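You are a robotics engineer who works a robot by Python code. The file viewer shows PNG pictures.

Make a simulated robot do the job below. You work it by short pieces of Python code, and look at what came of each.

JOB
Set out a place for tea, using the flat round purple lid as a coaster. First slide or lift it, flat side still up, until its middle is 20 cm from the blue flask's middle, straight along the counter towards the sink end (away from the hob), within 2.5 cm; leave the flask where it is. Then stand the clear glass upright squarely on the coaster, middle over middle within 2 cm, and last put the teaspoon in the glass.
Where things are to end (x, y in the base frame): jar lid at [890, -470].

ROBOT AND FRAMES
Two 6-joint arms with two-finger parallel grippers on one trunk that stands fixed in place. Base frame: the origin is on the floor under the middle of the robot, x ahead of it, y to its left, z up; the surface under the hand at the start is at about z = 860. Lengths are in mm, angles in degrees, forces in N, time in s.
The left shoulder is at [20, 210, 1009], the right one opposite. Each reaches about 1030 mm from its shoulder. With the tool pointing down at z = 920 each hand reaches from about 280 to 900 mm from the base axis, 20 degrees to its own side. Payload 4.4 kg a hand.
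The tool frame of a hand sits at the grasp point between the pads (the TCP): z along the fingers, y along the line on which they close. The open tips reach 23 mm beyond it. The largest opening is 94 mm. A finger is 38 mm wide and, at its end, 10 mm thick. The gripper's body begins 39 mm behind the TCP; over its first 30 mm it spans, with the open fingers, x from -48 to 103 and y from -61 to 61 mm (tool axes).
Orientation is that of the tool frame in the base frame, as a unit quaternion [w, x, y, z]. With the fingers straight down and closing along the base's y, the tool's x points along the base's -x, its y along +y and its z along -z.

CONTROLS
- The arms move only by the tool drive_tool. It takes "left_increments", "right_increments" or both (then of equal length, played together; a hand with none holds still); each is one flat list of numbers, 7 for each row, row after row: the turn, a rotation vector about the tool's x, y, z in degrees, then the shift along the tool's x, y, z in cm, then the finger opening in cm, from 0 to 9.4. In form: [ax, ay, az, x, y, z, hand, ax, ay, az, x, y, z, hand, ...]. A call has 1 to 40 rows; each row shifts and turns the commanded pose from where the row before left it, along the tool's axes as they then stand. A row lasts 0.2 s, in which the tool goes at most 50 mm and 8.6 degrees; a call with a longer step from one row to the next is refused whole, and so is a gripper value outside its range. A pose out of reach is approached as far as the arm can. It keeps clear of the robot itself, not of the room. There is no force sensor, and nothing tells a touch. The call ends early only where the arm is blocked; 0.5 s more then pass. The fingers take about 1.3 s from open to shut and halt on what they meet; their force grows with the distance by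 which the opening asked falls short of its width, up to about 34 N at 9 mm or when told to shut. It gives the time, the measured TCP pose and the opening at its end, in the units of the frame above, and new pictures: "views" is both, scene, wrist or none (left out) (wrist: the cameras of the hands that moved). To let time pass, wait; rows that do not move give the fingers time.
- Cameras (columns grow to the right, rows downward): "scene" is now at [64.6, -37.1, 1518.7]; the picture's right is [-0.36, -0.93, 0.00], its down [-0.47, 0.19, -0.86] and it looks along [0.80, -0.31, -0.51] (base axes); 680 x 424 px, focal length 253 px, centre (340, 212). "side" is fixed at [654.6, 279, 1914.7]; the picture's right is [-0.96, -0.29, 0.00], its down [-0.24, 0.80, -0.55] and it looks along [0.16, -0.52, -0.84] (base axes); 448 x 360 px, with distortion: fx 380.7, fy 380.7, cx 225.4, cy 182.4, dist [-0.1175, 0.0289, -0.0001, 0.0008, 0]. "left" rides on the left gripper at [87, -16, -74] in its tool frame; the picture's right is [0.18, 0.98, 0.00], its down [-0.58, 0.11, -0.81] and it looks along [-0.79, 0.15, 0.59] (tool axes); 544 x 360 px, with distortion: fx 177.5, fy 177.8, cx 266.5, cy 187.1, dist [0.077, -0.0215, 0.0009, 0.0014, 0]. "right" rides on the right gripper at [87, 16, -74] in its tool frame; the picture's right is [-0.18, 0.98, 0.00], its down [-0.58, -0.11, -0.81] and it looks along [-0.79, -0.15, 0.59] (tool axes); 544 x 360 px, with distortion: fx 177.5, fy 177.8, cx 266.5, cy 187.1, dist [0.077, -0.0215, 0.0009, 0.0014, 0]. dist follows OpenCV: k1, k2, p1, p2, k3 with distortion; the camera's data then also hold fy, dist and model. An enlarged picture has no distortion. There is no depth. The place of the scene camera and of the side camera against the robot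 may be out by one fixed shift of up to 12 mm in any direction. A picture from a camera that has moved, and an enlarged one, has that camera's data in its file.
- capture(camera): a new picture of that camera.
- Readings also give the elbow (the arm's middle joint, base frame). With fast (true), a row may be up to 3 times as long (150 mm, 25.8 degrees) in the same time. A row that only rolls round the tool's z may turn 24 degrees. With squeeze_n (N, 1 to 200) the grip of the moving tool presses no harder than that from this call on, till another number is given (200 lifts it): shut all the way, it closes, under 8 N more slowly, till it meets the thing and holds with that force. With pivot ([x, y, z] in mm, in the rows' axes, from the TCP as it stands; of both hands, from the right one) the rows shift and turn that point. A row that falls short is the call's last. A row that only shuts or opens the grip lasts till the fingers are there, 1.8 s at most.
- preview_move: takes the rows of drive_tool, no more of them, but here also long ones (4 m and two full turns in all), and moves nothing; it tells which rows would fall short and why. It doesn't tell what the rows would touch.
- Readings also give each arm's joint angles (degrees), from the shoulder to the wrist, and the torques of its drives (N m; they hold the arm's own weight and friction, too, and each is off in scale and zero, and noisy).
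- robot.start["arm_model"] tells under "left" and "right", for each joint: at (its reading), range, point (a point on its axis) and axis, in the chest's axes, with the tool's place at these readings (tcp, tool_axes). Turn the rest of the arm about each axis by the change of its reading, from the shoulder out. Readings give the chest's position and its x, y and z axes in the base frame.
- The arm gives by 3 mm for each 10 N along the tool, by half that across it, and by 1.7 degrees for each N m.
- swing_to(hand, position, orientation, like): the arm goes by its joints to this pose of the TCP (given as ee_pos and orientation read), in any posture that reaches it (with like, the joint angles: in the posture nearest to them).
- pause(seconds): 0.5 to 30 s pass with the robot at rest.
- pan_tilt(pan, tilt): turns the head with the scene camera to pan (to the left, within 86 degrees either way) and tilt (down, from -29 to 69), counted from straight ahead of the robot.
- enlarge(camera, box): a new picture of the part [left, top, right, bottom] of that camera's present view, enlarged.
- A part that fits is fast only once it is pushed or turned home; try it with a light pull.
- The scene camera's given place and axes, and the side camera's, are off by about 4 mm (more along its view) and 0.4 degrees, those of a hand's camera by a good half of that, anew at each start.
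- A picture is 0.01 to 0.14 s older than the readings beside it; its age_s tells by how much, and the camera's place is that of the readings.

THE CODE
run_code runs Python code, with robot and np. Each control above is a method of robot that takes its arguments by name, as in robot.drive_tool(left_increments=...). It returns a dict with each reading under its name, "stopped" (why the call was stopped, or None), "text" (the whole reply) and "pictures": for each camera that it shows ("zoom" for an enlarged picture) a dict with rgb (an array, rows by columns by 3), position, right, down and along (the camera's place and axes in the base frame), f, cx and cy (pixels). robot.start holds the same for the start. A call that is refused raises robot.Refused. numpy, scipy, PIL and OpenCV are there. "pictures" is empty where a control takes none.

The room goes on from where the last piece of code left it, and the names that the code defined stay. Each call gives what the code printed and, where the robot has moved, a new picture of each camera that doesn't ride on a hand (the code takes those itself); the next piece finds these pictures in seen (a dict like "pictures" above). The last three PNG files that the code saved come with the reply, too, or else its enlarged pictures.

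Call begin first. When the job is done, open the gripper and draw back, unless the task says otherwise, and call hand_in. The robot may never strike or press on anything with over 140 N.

Request:
begin()

```text
The code runs in /workdir/runs/start0.
time_s: 0.0
left_ee_pos: [518.5, 106.1, 1187.2]
left_orientation: [0.0, 0.118, 0.993, -0.001]
left_finger_gap: 94.2
left_joint angles: [-30.7, 18.8, 0.0, 101.3, -18.1, 71.4, 24.9]
left_joint torques: [-5.89, -14.9, -1.58, -10.46, -1.02, -0.03, 0.29]
left_elbow: [182.4, 267.2, 1445.7]
right_ee_pos: [634.2, -387.2, 1197.9]
right_orientation: [0.0, 0.116, 0.993, 0.0]
right_finger_gap: 93.9
right_joint angles: [-2.2, 25.1, 0.0, 75.2, -20.3, 81.1, 18.9]
right_joint torques: [-10.74, -17.74, -0.09, -8.69, -0.73, -0.12, 0.12]
right_elbow: [252.4, -341.0, 1395.6]
chest position: [0.5, -0.2, 1009.2]
chest axes: [[1.0, 0.0, 0.0], [0.0, 1.0, 0.0], [0.0, 0.0, 1.0]]
head pan, tilt: [-21.4, 30.6]
at 0 s; pictures: scene, side
```

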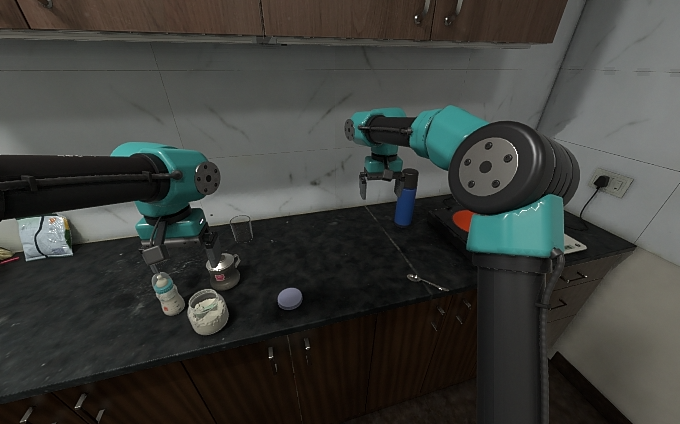

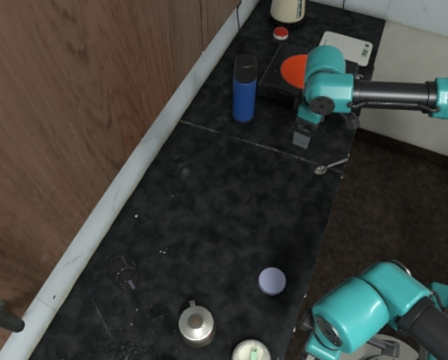

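```python
print(robot.start.keys())
print(robot.start['arm_model'])
for k,v in robot.start['pictures'].items():
    print(k,{a:b for a,b in v.items() if a!='rgb'})
from PIL import Image
def save(p,name,scale=1):
    im=Image.fromarray(p['rgb'] if isinstance(p,dict) else p)
    if scale!=1: im=im.resize((int(im.width*scale),int(im.height*scale)),Image.LANCZOS)
    im.save(name)
r=robot.enlarge(camera='scene',box=[130,190,330,350]); z1=r['pictures']['zoom']
print({a:b for a,b in z1.items() if a!='rgb'}, z1['rgb'].shape)
r=robot.enlarge(camera='scene',box=[330,150,510,310]); z2=r['pictures']['zoom']
r=robot.enlarge(camera='side',box=[80,220,320,360]); z3=r['pictures']['zoom']
```

```text
dict_keys(['stopped', 'text', 'time_s', 'left_ee_pos', 'left_orientation', 'left_finger_gap', 'left_joint angles', 'left_joint torques', 'left_elbow', 'right_ee_pos', 'right_orientation', 'right_finger_gap', 'right_joint angles', 'right_joint torques', 'right_elbow', 'chest position', 'chest axes', 'head pan, tilt', 'pictures', 'arm_model'])
{'left': {'at': [-30.74, 18.77, 0.0, 101.3, -18.07, 71.38, 24.91], 'range': [[-129.0, 129.0], [-84.0, 118.0], [0.0, 0.0], [2.0, 147.0], [-164.0, 164.0], [-115.0, 115.0], [-172.0, 172.0]], 'point': [[20.0, 148.4, -167.7], [20.0, 209.6, 0.0], [58.8, 233.5, 132.7], [182.7, 266.0, 436.7], [288.5, 198.7, 435.8], [519.6, 106.2, 355.4], [519.6, 106.1, 285.4]], 'axis': [[0.0, 0.3429, 0.9394], [0.5112, 0.8074, -0.2947], [0.0, 0.0, 0.0], [0.5112, 0.8074, -0.2947], [-0.7438, 0.5874, 0.319], [0.6195, 0.785, -0.0008], [0.0002, 0.0009, 1.0]], 'slides': [False, False, False, False, False, False, False], 'tcp': [519.6, 106.1, 178.4], 'tool_axes': [[-0.9729, 0.2312, 0.0], [0.2312, 0.9729, -0.0009], [-0.0002, -0.0009, -1.0]]}, 'right': {'at': [-2.16, 25.06, 0.0, 75.25,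 -20.27, 81.05, 18.89], 'range': [[-129.0, 129.0], [-84.0, 118.0], [0.0, 0.0], [2.0, 147.0], [-164.0, 164.0], [-115.0, 115.0], [-172.0, 172.0]], 'point': [[20.0, -148.4, -167.7], [20.0, -209.6, 0.0], [79.4, -251.1, 120.1], [255.1, -340.6, 384.6], [378.9, -342.7, 404.2], [633.5, -388.8, 365.0], [633.5, -388.7, 295.0]], 'axis': [[0.0, 0.3429, -0.9394], [-0.0377, 0.9387, 0.3427], [0.0, 0.0, 0.0], [-0.0377, 0.9387, 0.3427], [0.9832, 0.0963, -0.1554], [-0.0974, 0.9952, 0.0004], [0.0, 0.0004, -1.0]], 'slides': [False, False, False, False, False, False, False], 'tcp': [633.5, -388.7, 188.0], 'tool_axes': [[-0.9732, 0.2301, 0.0001], [0.2302, 0.9732, 0.0004], [0.0, 0.0004, -1.0]]}}
scene {'position': array([  64.6,  -37.1, 1518.7]), 'right': array([-0.3646, -0.9312,  0.    ]), 'down': array([-0.4737,  0.1855, -0.8609]), 'along': array([ 0.8017, -0.3139, -0.5088]), 'f': 253.2, 'cx': 340.0, 'cy': 212.0, 'age_s': 0.027}
right {'position': array([ 551.1, -352.6, 1269.8]), 'right': array([4.052e-01, 9.143e-01, 1.000e-04]), 'down': array([ 0.5408, -0.2397,  0.8062]), 'along': array([ 0.7371, -0.3267, -0.5916]), 'f': 177.5, 'cx': 266.5, 'cy': 187.1, 'fy': 177.8, 'dist': array([ 0.077 , -0.0215,  0.0009,  0.0014,  0.    ]), 'model': 'radial', 'age_s': 0.051}
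left {'position': array([ 430.6,  111.2, 1261. ]), 'right': array([ 0.0475,  0.9988, -0.001 ]), 'down': array([ 0.5902, -0.0273,  0.8068]), 'along': array([ 0.806 , -0.039 , -0.5907]), 'f': 177.5, 'cx': 266.5, 'cy': 187.1, 'fy': 177.8, 'dist': array([ 0.077 , -0.0215,  0.0009,  0.0014,  0.    ]), 'model': 'radial', 'age_s': 0.05}
side {'position': array([ 654.6,  279. , 1914.7]), 'right': array([-0.9566, -0.2913,  0.    ]), 'down': array([-0.2439,  0.8012, -0.5464]), 'along': array([ 0.1591, -0.5227, -0.8375]), 'f': 380.7, 'cx': 225.4, 'cy': 182.4, 'fy': 380.7, 'dist': array([-1.175e-01,  2.890e-02, -1.000e-04,  8.000e-04,  0.000e+00]), 'model': 'radial', 'age_s': 0.065}
{'position': array([  64.6,  -37.1, 1518.7]), 'right': array([-0.3646, -0.9312,  0.    ]), 'down': array([-0.4737,  0.1855, -0.8609]), 'along': array([ 0.8017, -0.3139, -0.5088]), 'f': 670.9, 'cx': 631.5, 'cy': 58.3, 'age_s': 0.027} (424, 680, 3)
at 0 s; pictures: 002_zoom.png, 003_zoom.png, 004_zoom.png
```

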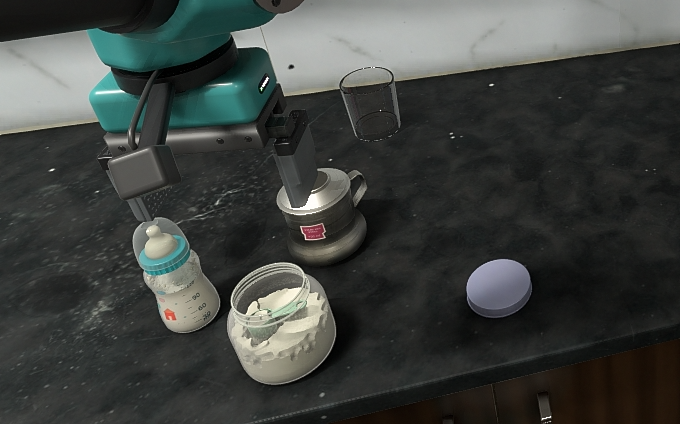

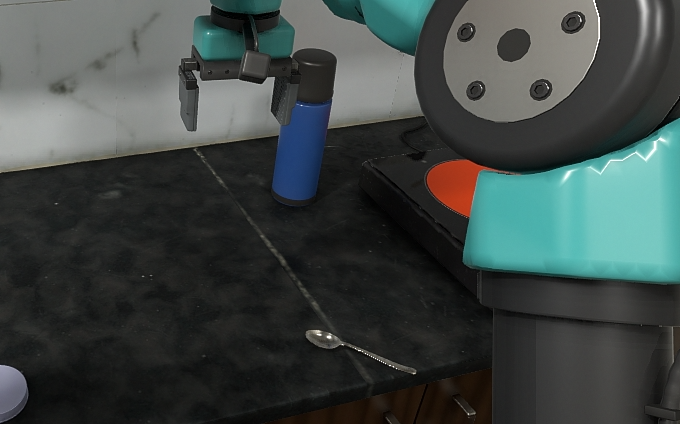

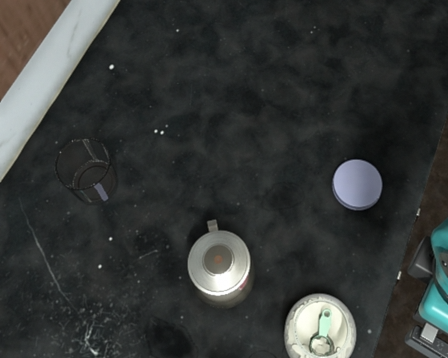

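```python
import cv2
from scipy.spatial.transform import Rotation as R
def ray(p,u,v):
    fx=p['f']; fy=p.get('fy',fx)
    if 'dist' in p:
        K=np.array([[fx,0,p['cx']],[0,fy,p['cy']],[0,0,1]])
        x,y=cv2.undistortPointsIter(np.array([[[u,v]]],float),K,np.array(p['dist']),None,None,(3,100,1e-9))[0,0]
    else: x,y=(u-p['cx'])/fx,(v-p['cy'])/fy
    d=p['along']+x*p['right']+y*p['down']
    return np.array(p['position'],float),d/np.linalg.norm(d)
def onz(p,u,v,z):
    o,d=ray(p,u,v); return o+d*(z-o[2])/d[2]
def proj(p,P):
    P=np.atleast_2d(P)-p['position']
    c=np.stack([P@p['right'],P@p['down'],P@p['along']],1)
    fx=p['f']; fy=p.get('fy',fx)
    K=np.array([[fx,0,p['cx']],[0,fy,p['cy']],[0,0,1]])
    return cv2.projectPoints(c,np.zeros(3),np.zeros(3),K,np.array(p.get('dist',np.zeros(5))))[0][:,0]
def tri(*obs):
    A=np.zeros((3,3));b=np.zeros(3);rs=[]
    for p,u,v in obs:
        o,d=ray(p,u,v);M=np.eye(3)-np.outer(d,d);A+=M;b+=M@o;rs.append((o,M))
    X=np.linalg.solve(A,b)
    return X,[round(float(np.linalg.norm(M@(X-o))),1) for o,M in rs]
np.set_printoptions(precision=1,suppress=True)
S=robot.start['pictures']
print('lid top',tri((z1,498.5,284),(z3,357,182)))
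print('glass top',tri((z1,367,80),(z3,82,164)))
print('glass bot',tri((z1,377,125),(z3,95,182)))
print('speck',tri((z1,452,136),(z3,159,132)))
print('spoon bowl',tri((z2,323,339),(S['side'],321,170)))
print('spoon end',tri((z2,415,372),(S['side'],348,159.5)))
print('flask top',tri((z2,315,56),(S['side'],246,61)))
print('flask bot',onz(z2,294,196,860),onz(S['side'],243,116,860))
save(S['left'],'l.png',2);save(S['right'],'r.png',2)
```

```text
lid top (array([631.5, -90.8, 885.8]), [0.8, 0.8])
glass top (array([1018.8,   25.3,  967.3]), [1.8, 1.8])
glass bot (array([1018.6,   25. ,  883.5]), [0.4, 0.4])
speck (array([957.5, -82.8, 875.2]), [0.0, 0.0])
spoon bowl (array([ 560.6, -502.6,  884.2]), [1.0, 1.0])
spoon end (array([ 477.1, -578.9,  878.3]), [0.7, 0.7])
flask top (array([ 874.1, -665.5, 1132.6]), [0.9, 0.9])
flask bot [ 890.7 -679.1  860. ] [ 878.4 -682.8  860. ]
at 0 s; pictures: l.png, r.png
```

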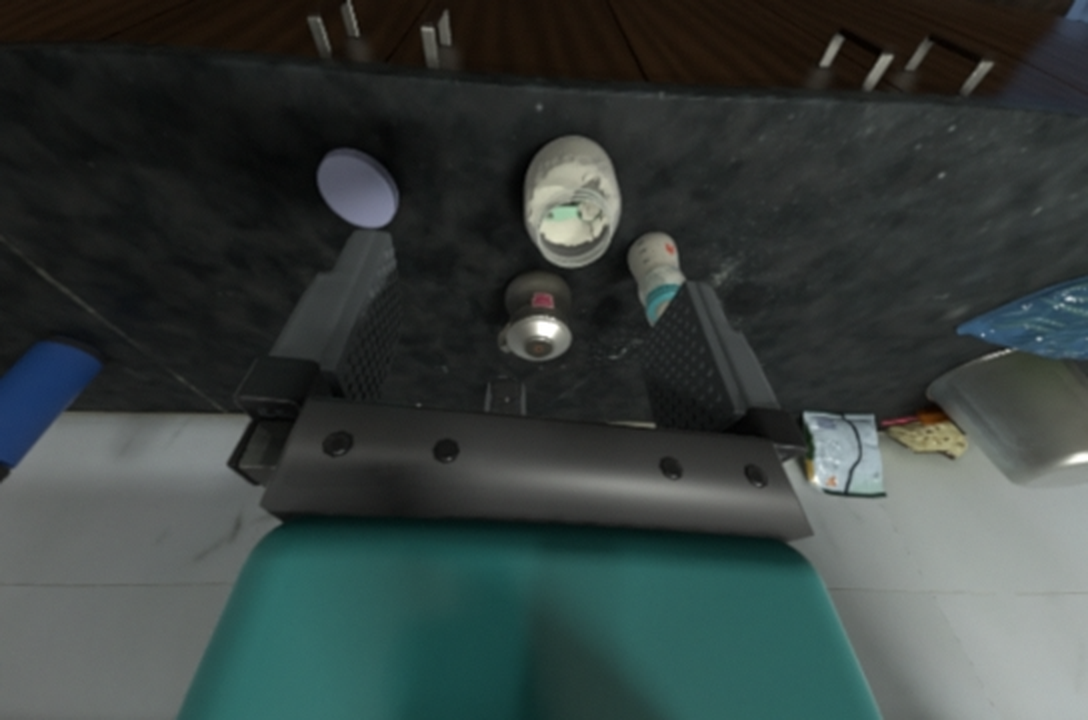

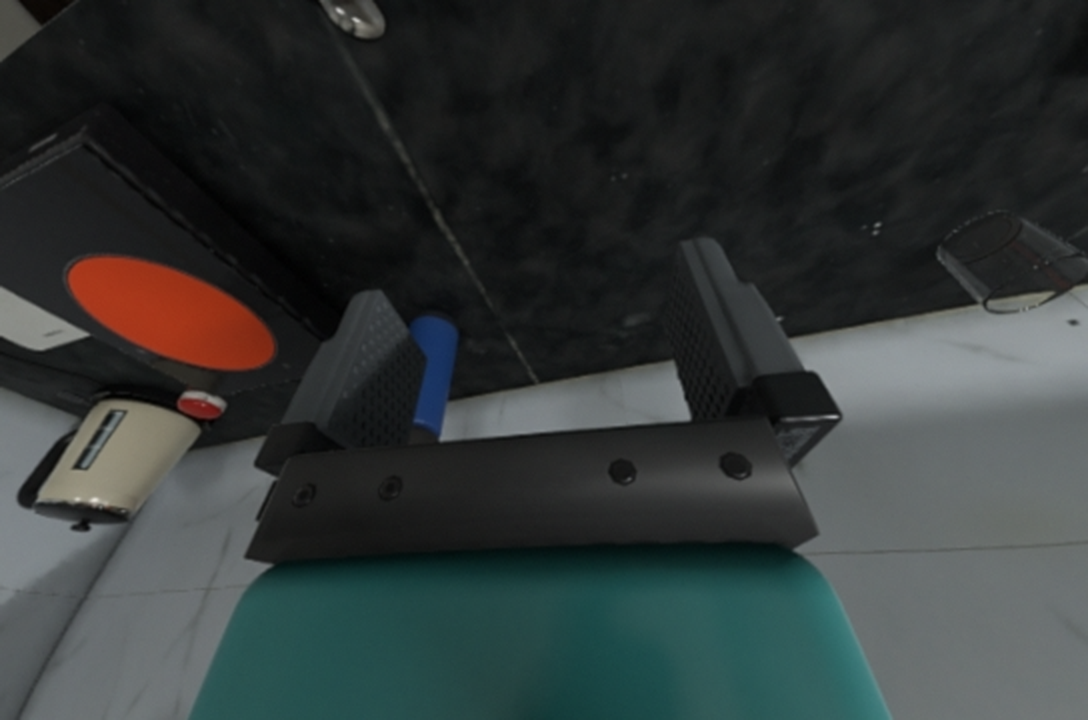

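```python
from scipy.optimize import least_squares
AM=robot.start['arm_model']; CH=np.array([0,0,1009.2])
def fk(h,q,pts=False):
    m=AM[h]; Rm=np.eye(3); t=np.zeros(3); P=[]
    for i in range(7):
        a=np.array(m['axis'][i]); p=np.array(m['point'][i])
        P.append(Rm@p+t+CH)
        if np.linalg.norm(a)<.5: continue
        Ri=R.from_rotvec(a/np.linalg.norm(a)*np.radians(q[i]-m['at'][i])).as_matrix()
        t=Rm@(p-Ri@p)+t; Rm=Rm@Ri
    pos=Rm@np.array(m['tcp'])+t+CH; rot=Rm@np.array(m['tool_axes']).T
    return (pos,rot,P) if pts else (pos,rot)
def ik(h,pos,rot,q0):
    idx=[0,1,3,4,5,6]; rg=np.array(AM[h]['range'])[idx]
    def f(x):
        q=np.zeros(7);q[idx]=x;p,r=fk(h,q)
        return np.r_[p-pos,R.from_matrix(r@rot.T).as_rotvec()*300]
    x0=np.clip(np.array(q0,float)[idx],rg[:,0]+.01,rg[:,1]-.01)
    s=least_squares(f,x0,bounds=(rg[:,0],rg[:,1]))
    q=np.zeros(7);q[idx]=s.x
    return q,np.linalg.norm(s.fun)
def q2m(q): return R.from_quat([q[1],q[2],q[3],q[0]]).as_matrix()
def m2q(m):
    q=R.from_matrix(m).as_quat(); return [float(q[3]),float(q[0]),float(q[1]),float(q[2])]
def ori(az,tilt,roll=0):
    "tool z leans from straight down by tilt toward azimuth az; roll 0: camera on robot side/below; 180: camera far side/above"
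    base=np.array([[-1,0,0],[0,1,0],[0,0,-1.]])
    return R.from_euler('z',az,degrees=True).as_matrix()@R.from_euler('y',-tilt,degrees=True).as_matrix()@base@R.from_euler('z',roll,degrees=True).as_matrix()
ST=dict(robot.start)
GR={'left':9.4,'right':9.4}
def upd(r):
    global ST
    for k,v in r.items():
        if k.startswith(('left_','right_','time')): ST[k]=v
    return r
def pose(h): return np.array(ST[h+'_ee_pos'],float),q2m(ST[h+'_orientation'])
def rows_for(p0,r0,wps,g,step=30,astep=6):
    rows=[]
    for p1,r1 in wps:
        p1=np.array(p1,float); rv=R.from_matrix(r0.T@r1).as_rotvec()
        n=int(max(1,np.ceil(np.linalg.norm(p1-p0)/step),np.ceil(np.degrees(np.linalg.norm(rv))/astep)))
        rc=r0.copy()
        for i in range(n):
            rows.append(list(np.degrees(rv)/n)+list(rc.T@(p1-p0)/n/10)+[g])
            rc=rc@R.from_rotvec(rv/n).as_matrix()
        p0,r0=p1,r1
    return rows
def flat(rows): return [float(x) for r in rows for x in r]
def show(h):
    p,r=pose(h); print(h,'pos',p,'z',np.round(r[:,2],3).tolist(),'y',np.round(r[:,1],3).tolist(),'gap',ST[h+'_finger_gap'],'q',ST[h+'_joint angles'],'t',ST['time_s'])
def go(h,wps,g=None,step=30,astep=6,quiet=False,**kw):
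    if isinstance(wps,tuple): wps=[wps]
    if g is not None: GR[h]=g
    rows=rows_for(*pose(h),wps,GR[h],step,astep)
    for i in range(0,len(rows),40):
        r=upd(robot.drive_tool(**{h+'_increments':flat(rows[i:i+40])},**kw))
        if r['stopped']: print('STOPPED',r['stopped']); break
    if not quiet:
        show(h); p,rr=pose(h); print('  err',p-np.array(wps[-1][0]),round(np.degrees(R.from_matrix(rr.T@wps[-1][1]).magnitude()),2))
    return r
def prev(h,wps):
    if isinstance(wps,tuple): wps=[wps]
    rows=rows_for(*pose(h),wps,GR[h],49,8.5)
    if len(rows)>40: rows=rows_for(*pose(h),wps,GR[h],120,20)
    r=robot.preview_move(**{h+'_increments':flat(rows)}); print(r['text']); return r
def grip(h,g,**kw):
    GR[h]=g
    r=upd(robot.drive_tool(**{h+'_increments':[0,0,0,0,0,0,g]*2},**kw)); show(h); return r
def cap(c): return robot.capture(camera=c)['pictures'][c]
def zoom(c,box): return robot.enlarge(camera=c,box=[int(x) for x in box])['pictures']['zoom']
for h in ['left','right']:
    print(fk(h,ST[h+'_joint angles']),pose(h))
for roll in (0,180):
  for az,t,P in [(-17,30,(890,-470,885)),(11,30,(630,-91,885)),(-17,80,(890,-470,940)),(-17,60,(890,-470,940))]:
    print(roll,az,t,P,ik('right',np.array(P),ori(az,t,roll),[-2,25,0,75,-20,81,18 if roll==0 else -160]))
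```

```text
(array([ 519.8,  106.4, 1187.3]), array([[-1. ,  0.2, -0. ],
       [ 0.2,  1. , -0. ],
       [ 0. , -0. , -1. ]])) (array([ 518.5,  106.1, 1187.2]), array([[-1. ,  0.2, -0. ],
       [ 0.2,  1. , -0. ],
       [-0. , -0. , -1. ]]))
(array([ 633.7, -388.4, 1197.3]), array([[-1. ,  0.2, -0. ],
       [ 0.2,  1. , -0. ],
       [ 0. , -0. , -1. ]])) (array([ 634.2, -387.2, 1197.9]), array([[-1. ,  0.2,  0. ],
       [ 0.2,  1. ,  0. ],
       [ 0. ,  0. , -1. ]]))
0 -17 30 (890, -470, 885) (array([ 10.9,  63.6,   0. ,  48.2, -33.7,  37.3,  22.5]), np.float64(2.7251916792538447e-12))
0 11 30 (630, -91, 885) (array([  -6.5,   41.4,    0. ,  122.9, -129.9,   19.9,  118. ]), np.float64(5.761860260254323e-13))
0 -17 80 (890, -470, 940) (array([ 11.3,  56.3,   0. ,  67.8,  15.5, -31.4, -32. ]), np.float64(3.909282200859984e-13))
0 -17 60 (890, -470, 940) (array([  20. ,   53.7,    0. ,   71. , -154. ,   13.4,  136.2]), np.float64(2.605906250358954e-12))
180 -17 30 (890, -470, 885) (array([  10.9,   63.6,    0. ,   48.2,  -33.7,   37.3, -157.6]), np.float64(6.1699291799860235e-12))
180 11 30 (630, -91, 885) (array([  -6.5,   41.4,    0. ,  122.9, -129.8,   19.9,  -62.1]), np.float64(3.4457917031037394e-12))
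180 -17 80 (890, -470, 940) (array([  16.3,   57.5,    0. ,   66.3,  -23.5,  -25.4, -172. ]), np.float64(88.58541754126723))
180 -17 60 (890, -470, 940) (array([  20. ,   53.7,    0. ,   71. , -154. ,   13.3,  -43.7]), np.float64(4.3190891609537466e-13))
at 0 s; pictures: none, as the robot has not moved
```

```python
go('right',((600,-380,1100),ori(-13,0)))
A1=cap('right')
go('right',((560,-150,1060),ori(0,0)))
A2=cap('right')
go('right',((760,-150,1060),ori(20,0)))
A3=cap('right')
save(A1,'a1.png',2);save(A2,'a2.png',2);save(A3,'a3.png',2)
```

```text
right pos [ 600.1 -380.9 1099. ] z [0.0, 0.0, -1.0] y [0.223, 0.975, 0.0] gap 93.9 q [0.4, 22.8, 0.0, 93.8, -22.3, 65.0, 22.3] t 1.3
  err [ 0.1 -0.9 -1. ] 0.14
right pos [ 559.4 -149.6 1060.5] z [-0.0, -0.004, -1.0] y [0.002, 1.0, -0.004] gap 93.9 q [-20.7, 25.7, 0.0, 108.7, -23.1, 55.4, 35.7] t 3.4
  err [-0.6  0.4  0.5] 0.26
right pos [ 759.9 -150.8 1058.4] z [-0.003, 0.004, -1.0] y [-0.343, 0.939, 0.004] gap 93.9 q [-15.2, 49.5, 0.0, 62.7, -19.8, 74.3, 1.7] t 5.3
  err [-0.1 -0.8 -1.6] 0.26
at 5 s; pictures: scene, side, a1.png, a2.png, a3.png
```

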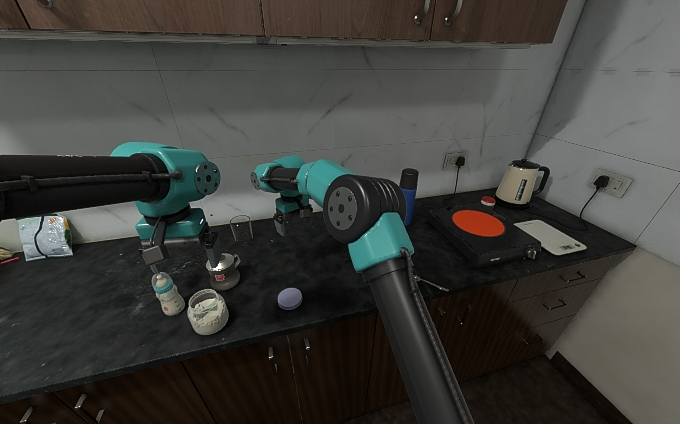

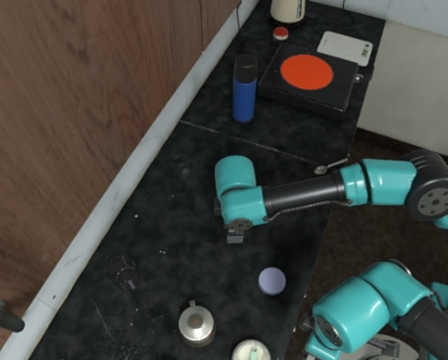

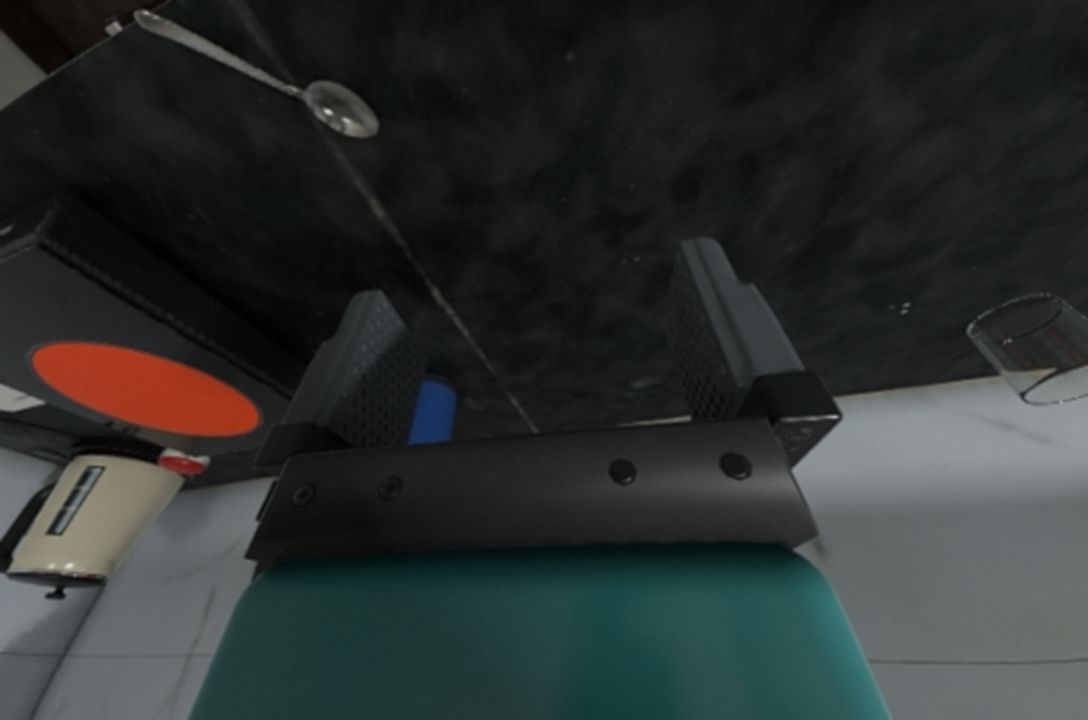

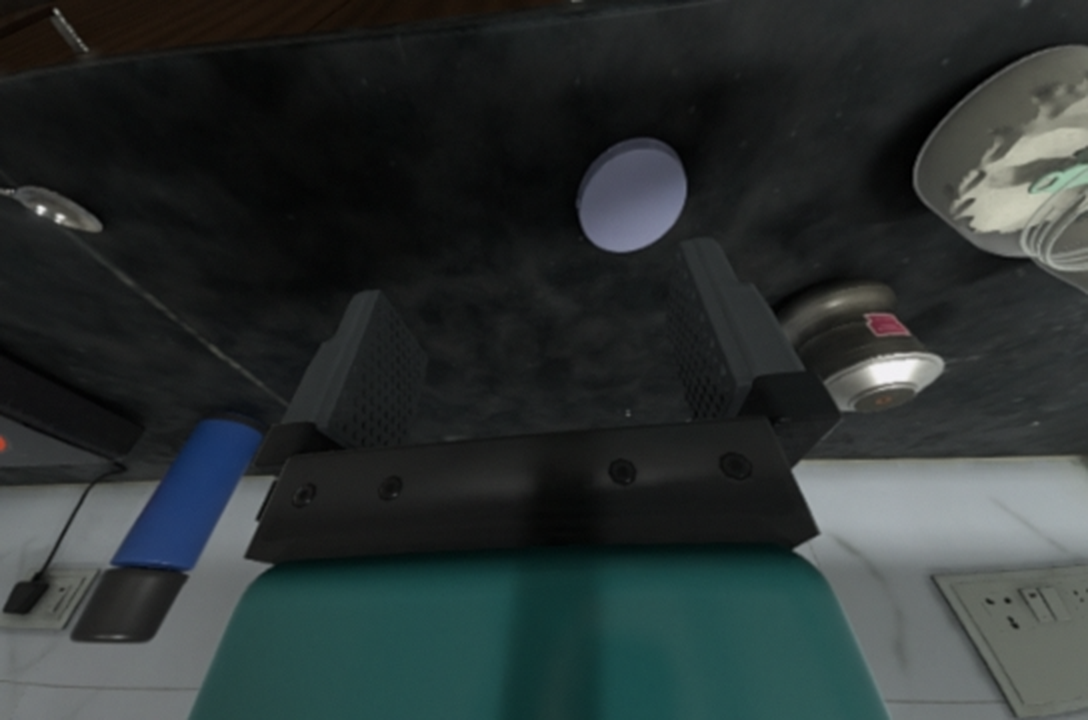

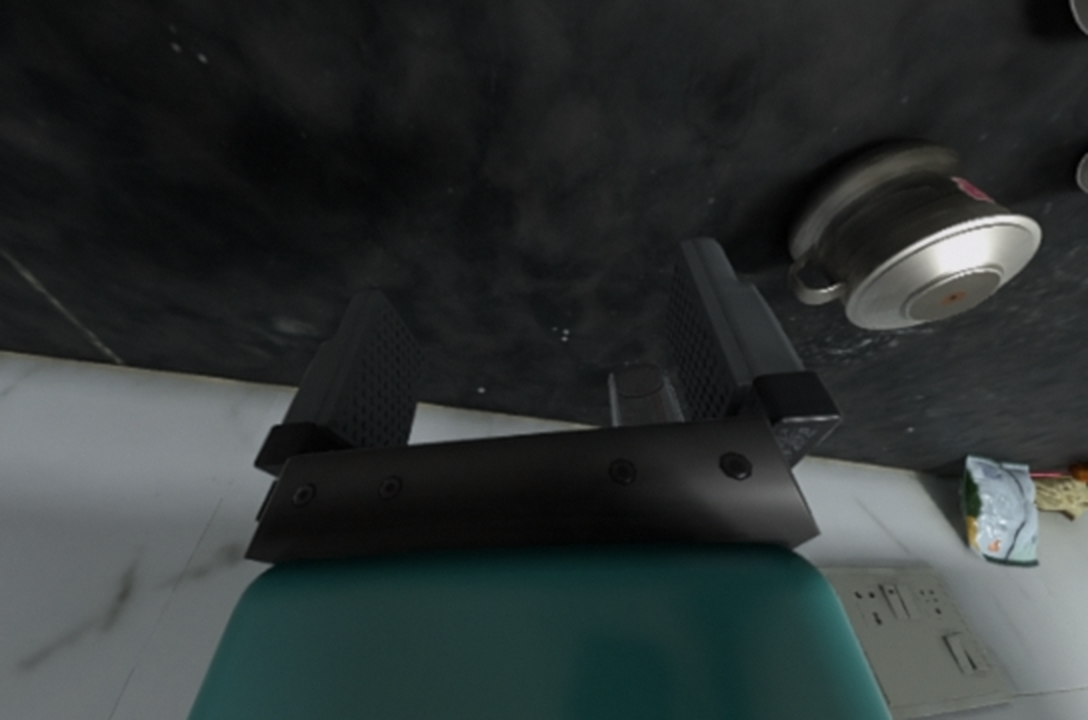

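```python
def h2(p,u,v): return (p,(u-.5)/2,(v-.5)/2)
print(tri(h2(S['right'],625,175),h2(A1,636,259),h2(A3,203,58)))
print(tri(h2(S['right'],612,177),h2(A1,623,262),h2(A3,176,48)))
print(tri(h2(S['right'],877,233),h2(A1,904,311),h2(A3,564,338)))
print(tri(h2(S['right'],866,229),h2(A1,893,307),h2(A3,553,330)))
print('lid',tri(h2(S['left'],357,190),h2(A2,633,200)))
go('right',((850,-130,1060),ori(25,35)))
A4=cap('right')
save(A4,'a4.png',2)
```

```text
(array([ 769.4, -339.7,  856.3]), [1.4, 1.9, 0.6])
(array([ 766.9, -352.7,  855.7]), [2.3, 2.5, 0.8])
(array([962.2, -80. , 861.3]), [0.8, 0.7, 0.6])
(array([946.6, -95.5, 864.8]), [1.0, 0.9, 0.5])
lid (array([621.4, -87.8, 870.8]), [0.8, 0.8])
right pos [ 850.8 -130.3 1060.3] z [0.521, 0.238, -0.819] y [-0.424, 0.906, -0.007] gap 93.9 q [-13.1, 49.2, 0.0, 66.2, -17.2, 35.6, -6.3] t 6.9
  err [ 0.8 -0.3  0.3] 0.4
at 7 s; pictures: scene, side, a4.png
```

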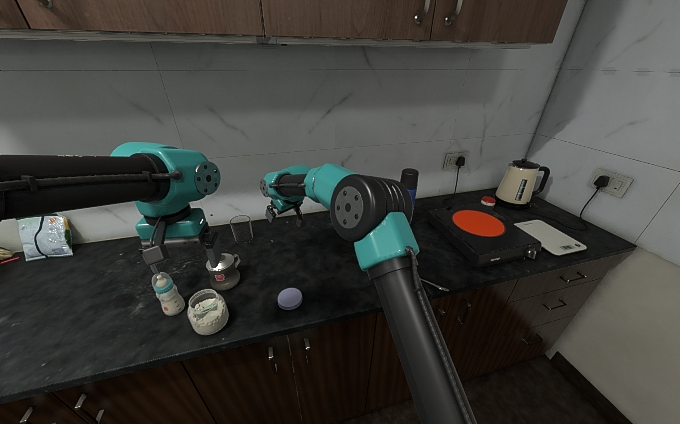

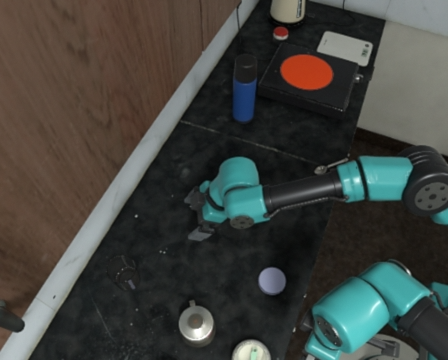

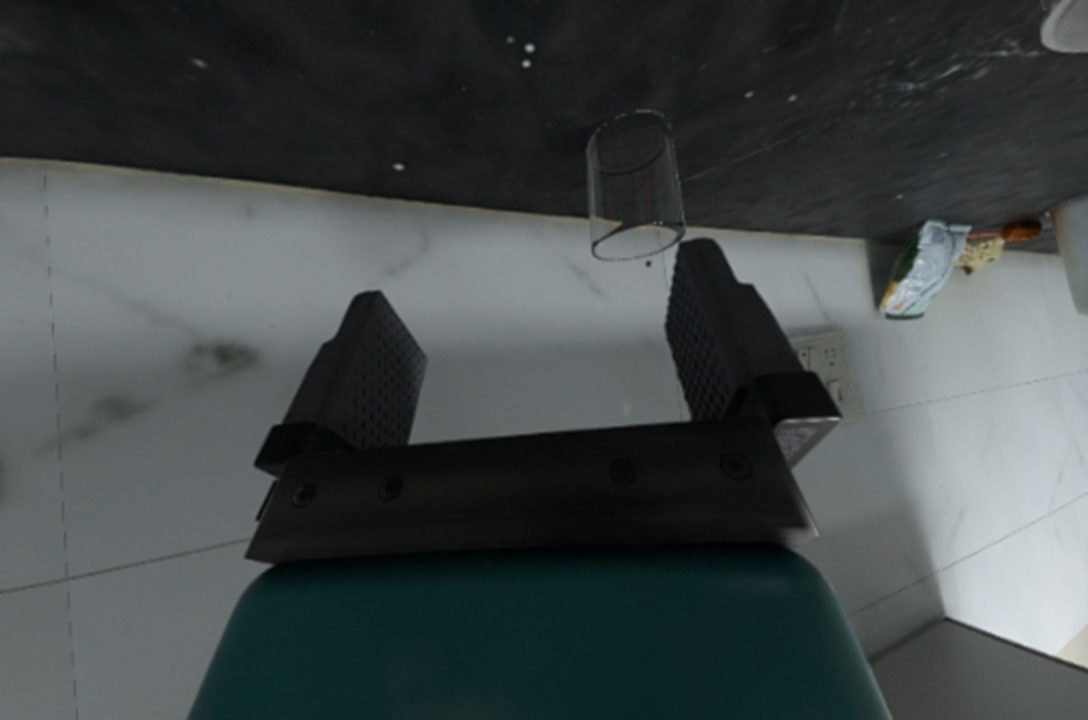

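```python
G1=zoom('right',[265,45,375,140])
print(tri(h2(S['right'],877,233),h2(A1,904,311),h2(A3,564,338),h2(A4,526,64)))
print(tri(h2(S['right'],877,222),h2(A1,906,304),h2(A3,566,330),h2(A4,530,48)))
print('rim',tri(h2(A4,638,241),h2(S['right'],1035,283),(z1,367,80),(z3,82,164)))
G2=zoom('scene',[215,205,270,250])
G3=zoom('side',[100,245,155,300])
save(G1,'g1.png',1.5);save(G2,'g2.png',1.5);save(G3,'g3.png',2)
```

```text
(array([960. , -81.5, 862.8]), [1.2, 0.5, 0.9, 1.4])
(array([948.1, -82.4, 861.4]), [2.2, 1.3, 1.3, 1.2])
rim (array([1019. ,   25.8,  955.9]), [6.0, 7.7, 10.6, 3.4])
at 7 s; pictures: g1.png, g2.png, g3.png
```

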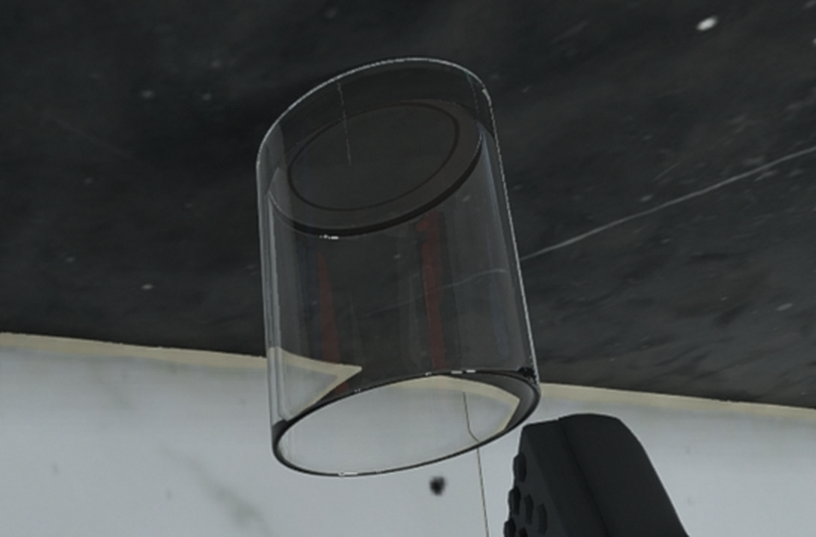

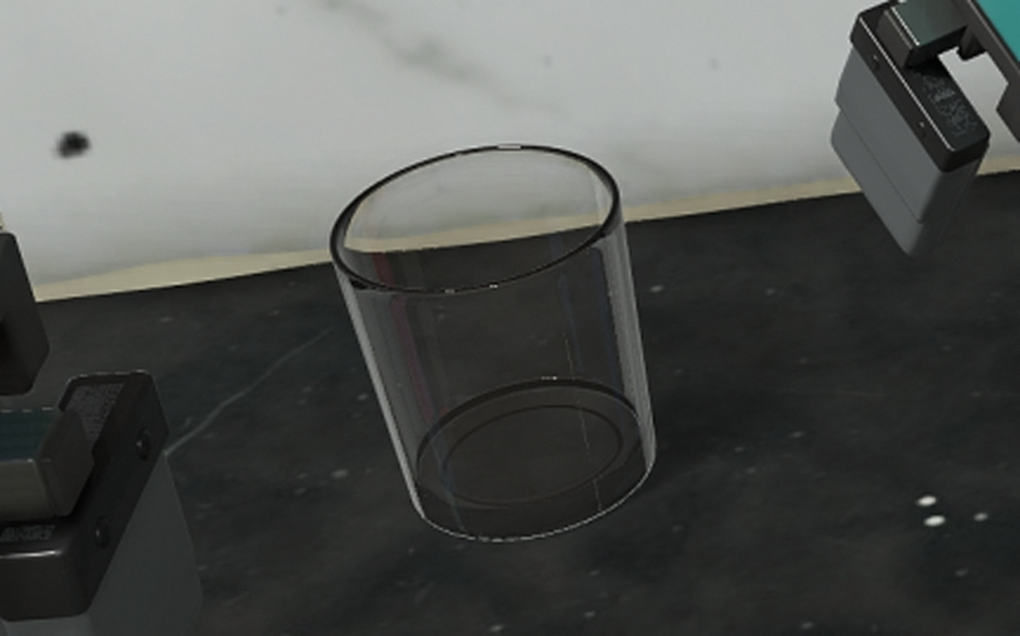

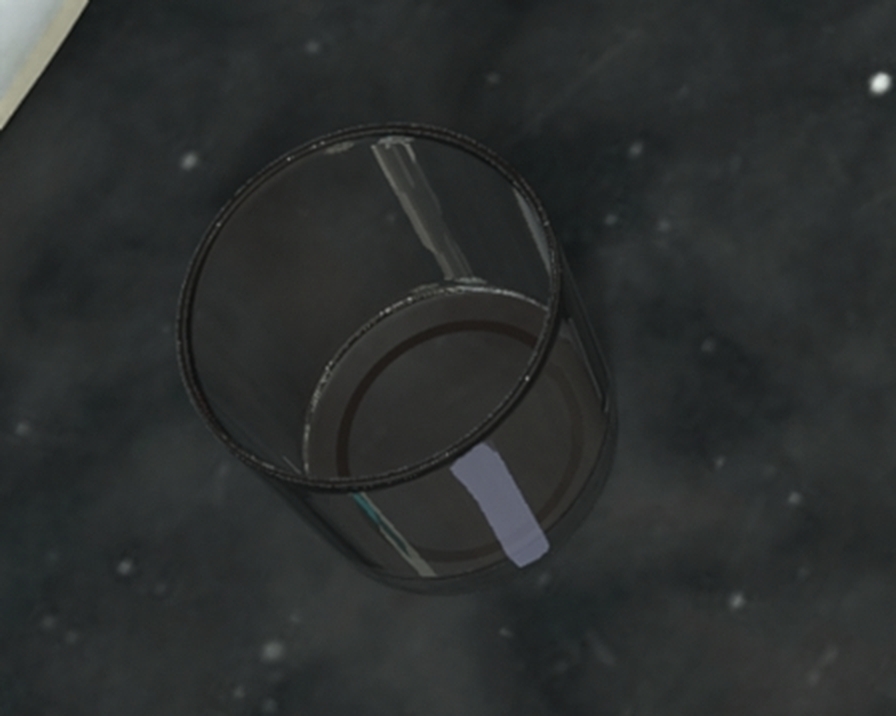

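```python
def sc(pts,s): return [((u+.5)/s-.5,(v+.5)/s-.5) for u,v in pts]
def circ(p,pts,z):
    P=np.array([onz(p,u,v,z)[:2] for u,v in pts])
    s=least_squares(lambda x:np.linalg.norm(P-x[:2],axis=1)-x[2],np.r_[P.mean(0),30])
    return np.r_[s.x,np.abs(s.fun).max()]
g1b=sc([(258,160),(290,108),(340,76),(410,58),(460,66),(488,92)],1.5)
g1t=sc([(272,447),(290,467),(345,476),(430,464),(500,437),(538,400),(525,374),(465,371),(380,383),(300,415)],1.5)
g2b=sc([(422,516),(450,533),(510,541),(580,526),(635,495),(655,462)],1.5)
g2t=sc([(330,245),(350,203),(420,162),(510,145),(590,160),(620,200),(600,243),(520,284),(450,293),(360,285)],1.5)
g3t=sc([(176,335),(215,218),(290,155),(390,122),(490,148),(555,235),(560,310),(520,400),(440,468),(340,492),(245,466),(195,405)],2)
for z in (858,862): print('bot',z,circ(G1,g1b,z),circ(G2,g2b,z))
for z in (945,950,955,960,965,970): print('top',z,circ(G1,g1t,z),circ(G2,g2t,z),circ(G3,g3t,z))
print(onz(G2,*sc([(934,520)],1.5)[0],861),onz(G3,*sc([(880,82)],2)[0],861),onz(A4,264.7,23.7,861),onz(A4,262.7,31.7,861))
```

```text
bot 858 [1023.6   31.6   35.8    0.2] [1047.8   25.7   35.6    0.5]
bot 862 [1018.2   27.9   35.1    0.2] [1041.8   25.4   35.4    0.5]
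top 945 [1037.7   41.1   43.1    1.2] [1056.9   26.5   41.8    1.3] [1026.8   19.7   40.5    0.5]
top 950 [1025.7   32.9   41.3    1.2] [1048.3   25.9   41.5    1.3] [1024.9   21.    40.3    0.5]
top 955 [1013.8   24.7   39.6    1.1] [1039.6   25.4   41.1    1.3] [1023.    22.3   40.1    0.5]
top 960 [1001.8   16.5   37.9    1.1] [1031.    24.8   40.7    1.3] [1021.1   23.7   39.9    0.5]
top 965 [989.9   8.3  36.2   1. ] [1022.3   24.3   40.4    1.2] [1019.2   25.    39.7    0.5]
top 970 [977.9   0.1  34.4   1. ] [1013.7   23.7   40.     1.2] [1017.3   26.4   39.5    0.5]
[973.6 -84.3 861. ] [967.4 -87.7 861. ] [950.  -82.6 861. ] [960.8 -82.3 861. ]
at 7 s; pictures: none, as the robot has not moved
```

```python
go('left',((430,330,1200),ori(10,0)))
print(ik('right',np.array([890,-470,889]),ori(-17,25),ST['right_joint angles']))
print(ik('right',np.array([621,-88,889]),ori(-17,25),ST['right_joint angles']))
print(ik('right',np.array([621,-88,889]),ori(10,25),ST['right_joint angles']))
print(ik('right',np.array([621,-88,889]),ori(30,25),ST['right_joint angles']))
go('right',[((740,-170,1080),ori(15,15)),((610,-100,970),ori(10,0))])
L1=zoom('right',[200,40,400,180]);
save(L1,'l1.png',1.5)
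P1=zoom('side',[160,285,235,360]); save(P1,'p1.png',2)
```

```text
left pos [ 429.1  329.  1200.1] z [0.0, 0.0, -1.0] y [-0.177, 0.984, 0.0] gap 94.2 q [-11.2, -0.4, 0.0, 112.9, -20.6, 72.8, 28.6] t 9.1
  err [-0.9 -1.   0.1] 0.21
(array([ 10.4,  67. ,   0. ,  38.2, -27.8,  47.9,  16.2]), np.float64(4.1381344079809653e-13))
(array([-14.8,  42.5,   0. , 122.4, -96.7,  31.3, 120. ]), np.float64(1.2223143251504184e-12))
(array([  -9.7,   40.7,    0. ,  123.6, -110.9,   19.3,  103.6]), np.float64(3.574646325731833e-13))
(array([  -7.1,   40.1,    0. ,  122.8, -111.4,    9.7,   83.4]), np.float64(2.977101287654397e-13))
right pos [609.7 -99.6 970.1] z [-0.003, 0.006, -1.0] y [-0.177, 0.984, 0.006] gap 93.9 q [-20.4, 38.2, 0.0, 104.1, -25.5, 47.6, 29.2] t 11.7
  err [-0.3  0.4  0.1] 0.42
at 12 s; pictures: scene, side, l1.png, p1.png
```

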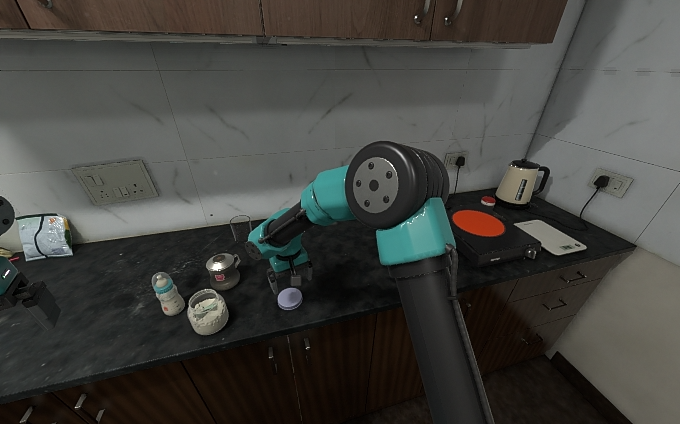

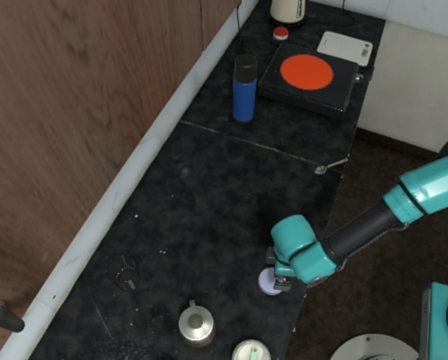

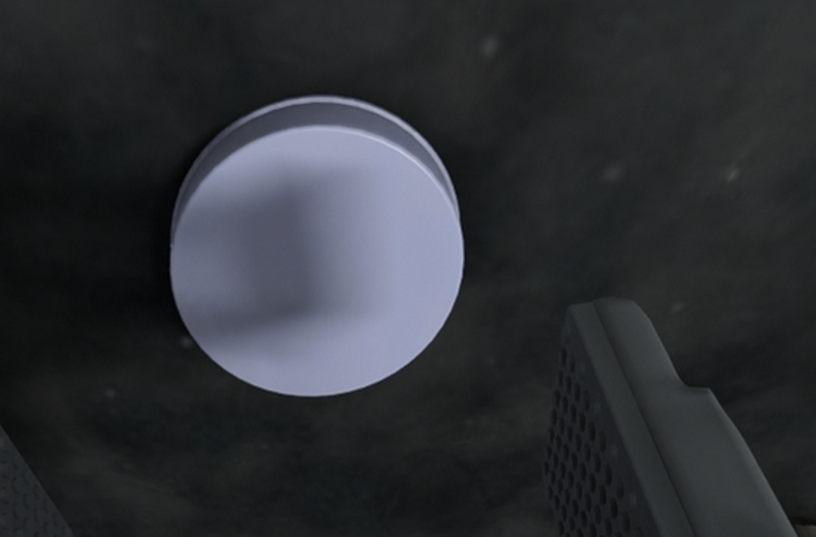

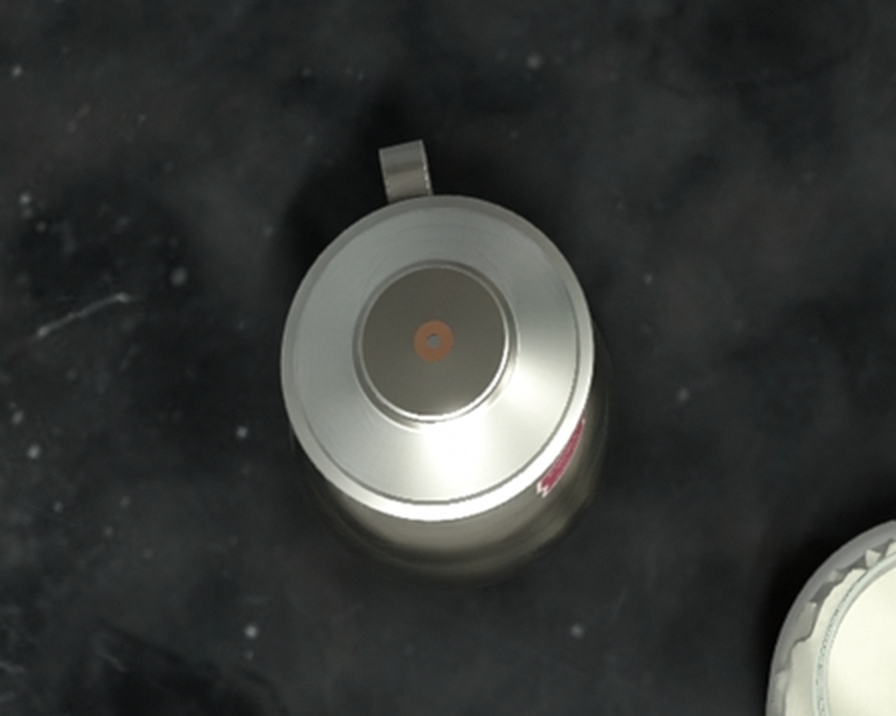

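```python
lt=sc([(170,262),(185,205),(240,148),(320,125),(400,146),(450,200),(464,255),(445,320),(390,377),(310,397),(230,374),(185,322)],1.5)
lb=sc([(173,215),(195,160),(245,115),(320,95),(390,112),(435,152),(457,200)],1.5)
a2t=sc([(578,205),(590,175),(640,148),(675,160),(687,190),(675,222),(625,252),(590,238)],2)
for z in (868,872,876,880): print(z,circ(L1,lt,z),circ(A2,a2t,z))
for z in (856,860,864): print(z,circ(L1,lb,z))
print('pot top',tri(h2(A2,883,399),h2(A3,953,298),h2(S['left'],539,349),h2(P1,433,341)))
pr=sc([(281,370),(330,240),(440,195),(555,245),(594,350),(540,478),(435,520),(320,470)],2)
print(circ(P1,pr,965),onz(P1,200,72,950))
print('handle',tri(h2(A3,800,298),h2(P1,402,145)))
print('flask foot',circ(z2,[(272,195),(280,203),(293,206),(306,204),(315,197)],860))
print('flask top',tri(h2(A2,112,637),(z2,315,56),(S['side'],246,61)))
print(onz(S['right'],217,157,860))
```

```text
868 [632.1 -89.5  39.6   0.5] [628.2 -89.   39.2   1.6]
872 [629.6 -89.7  38.7   0.5] [625.8 -89.6  38.6   1.6]
876 [627.1 -89.9  37.8   0.5] [623.5 -90.3  38.    1.6]
880 [624.5 -90.1  36.9   0.5] [621.1 -90.9  37.4   1.5]
856 [630.9 -89.6  40.2   0.1]
860 [628.6 -89.8  39.3   0.1]
864 [626.2 -90.   38.5   0.1]
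pot top (array([782.5,  99.5, 966. ]), [2.0, 2.2, 3.5, 6.4])
[785.1  97.1  41.6   0.6] [815.5  44.6 950. ]
handle (array([814.5,  43.6, 941.9]), [2.1, 2.1])
flask foot [ 897.3 -680.    38.4    2.1]
flask top (array([ 877.3, -672.8, 1125.6]), [5.0, 5.8, 1.2])
[ 851.9 -656.7  860. ]
at 12 s; pictures: none, as the robot has not moved
```

```python
LID=np.array([627.5,-90.])
RL=ori(10,24)
d=np.array([np.cos(np.radians(10)),np.sin(np.radians(10))])
pl=LID+2*d
go('right',[((*pl,950),RL),((*pl,912),RL)],step=15,astep=4)
L2=cap('right'); 
def overlay(p,name,circles=[],pts=[],s=2):
    im=cv2.resize(p['rgb'],None,fx=s,fy=s,interpolation=cv2.INTER_CUBIC).copy()
    for (x,y,z,r) in circles:
        a=np.linspace(0,2*np.pi,48,endpoint=False)
        for u,v in proj(p,np.stack([x+r*np.cos(a),y+r*np.sin(a),z+0*a],1)):
            if abs(u)<5000 and abs(v)<5000: cv2.circle(im,(int(round((u+.5)*s-.5)),int(round((v+.5)*s-.5))),1,(255,0,0),-1)
    for P in pts:
        u,v=proj(p,np.array(P,float))[0]; cv2.drawMarker(im,(int(round((u+.5)*s-.5)),int(round((v+.5)*s-.5))),(0,255,0),cv2.MARKER_CROSS,8,1)
    Image.fromarray(im).save(name)
p,r=pose('right')
tips=[p+r@np.array([x,y,23]) for x in (-19,19) for y in (-47,47)]
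overlay(L2,'l2.png',[(*LID,875,38),(*LID,860,39)],tips)
Z=zoom('scene',[250,250,340,320]); save(Z,'z.png',1.5)
```

```text
right pos [631.2 -88.9 912.9] z [0.406, 0.069, -0.911] y [-0.165, 0.986, 0.001] gap 93.9 q [-12.0, 39.0, 0.0, 122.0, -97.2, 19.2, 92.2] t 14.2
  err [1.7 0.8 0.9] 0.59
at 14 s; pictures: scene, side, l2.png, z.png
```

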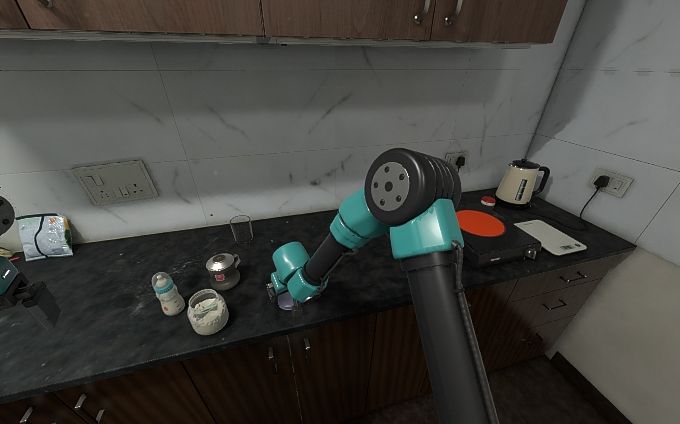

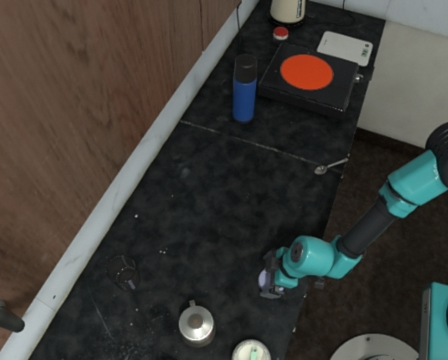

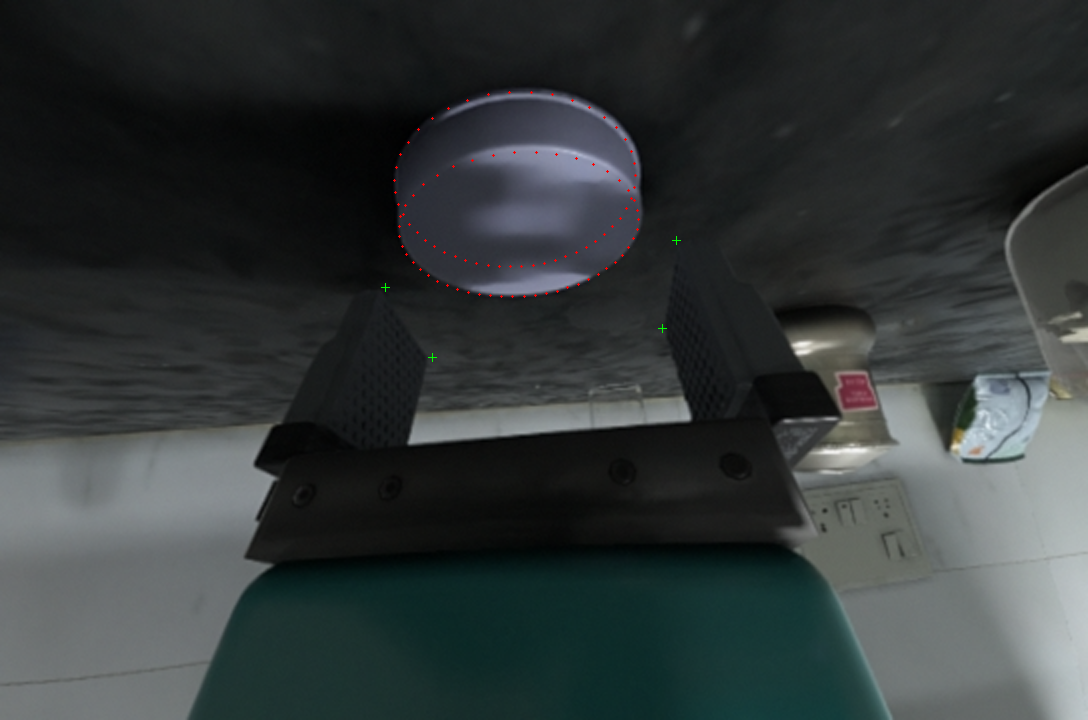

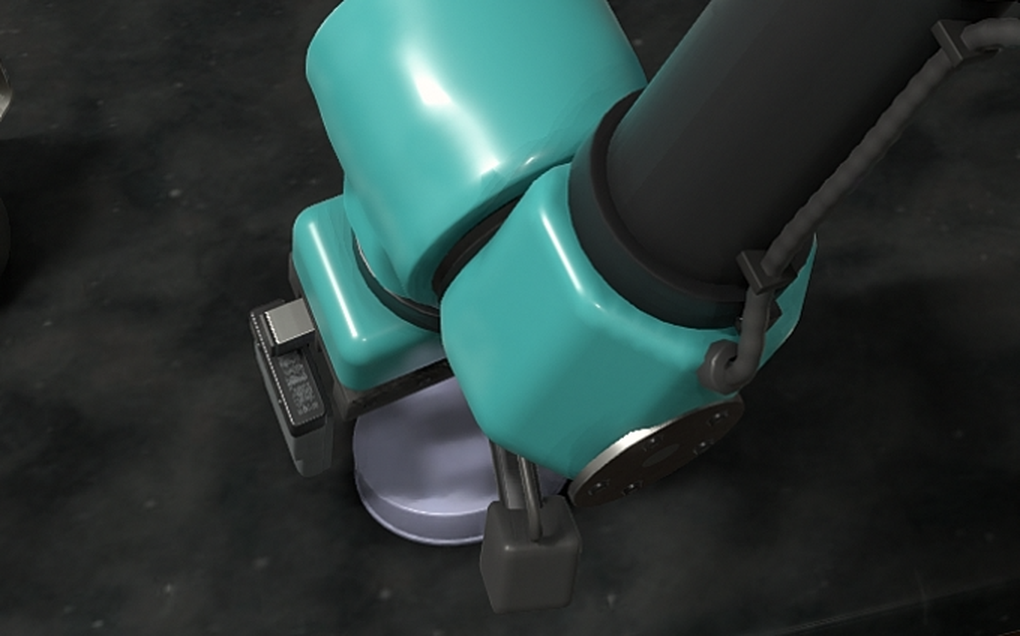

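```python
go('right',((*pl,890.5),RL),step=8)
grip('right',0,squeeze_n=15)
upd(robot.pause(seconds=0.5)); show('right')
pg,rg=pose('right')
go('right',((pg[0],pg[1],930),rg),step=10)
L3=cap('right'); p,r=pose('right')
LID_T=rg.T@(np.array([*LID,860])-pg); print(LID_T)
c=p+r@LID_T
overlay(L3,'l3.png',[(c[0],c[1],c[2]+14,38),(*c,39)])
```

```text
right pos [628.3 -90.2 889.7] z [0.395, 0.068, -0.916] y [-0.173, 0.985, -0.002] gap 93.9 q [-10.5, 41.0, 0.0, 122.2, -103.0, 19.0, 96.5] t 15.1
  err [-1.2 -0.5 -0.8] 0.39
right pos [628.2 -90.3 889.6] z [0.395, 0.068, -0.916] y [-0.173, 0.985, -0.002] gap 74.3 q [-10.5, 41.0, 0.0, 122.2, -103.0, 19.0, 96.5] t 16.8
right pos [628.2 -90.3 889.6] z [0.395, 0.068, -0.916] y [-0.173, 0.985, -0.002] gap 74.3 q [-10.5, 41.0, 0.0, 122.2, -103.0, 19.0, 96.5] t 17.3
right pos [626.2 -90.1 930.5] z [0.395, 0.067, -0.916] y [-0.171, 0.985, -0.001] gap 74.3 q [-13.9, 37.2, 0.0, 121.7, -87.4, 19.8, 83.4] t 18.8
  err [-2.   0.2  0.5] 0.11
[12.4  0.5 26.9]
at 19 s; pictures: scene, side, l3.png
```

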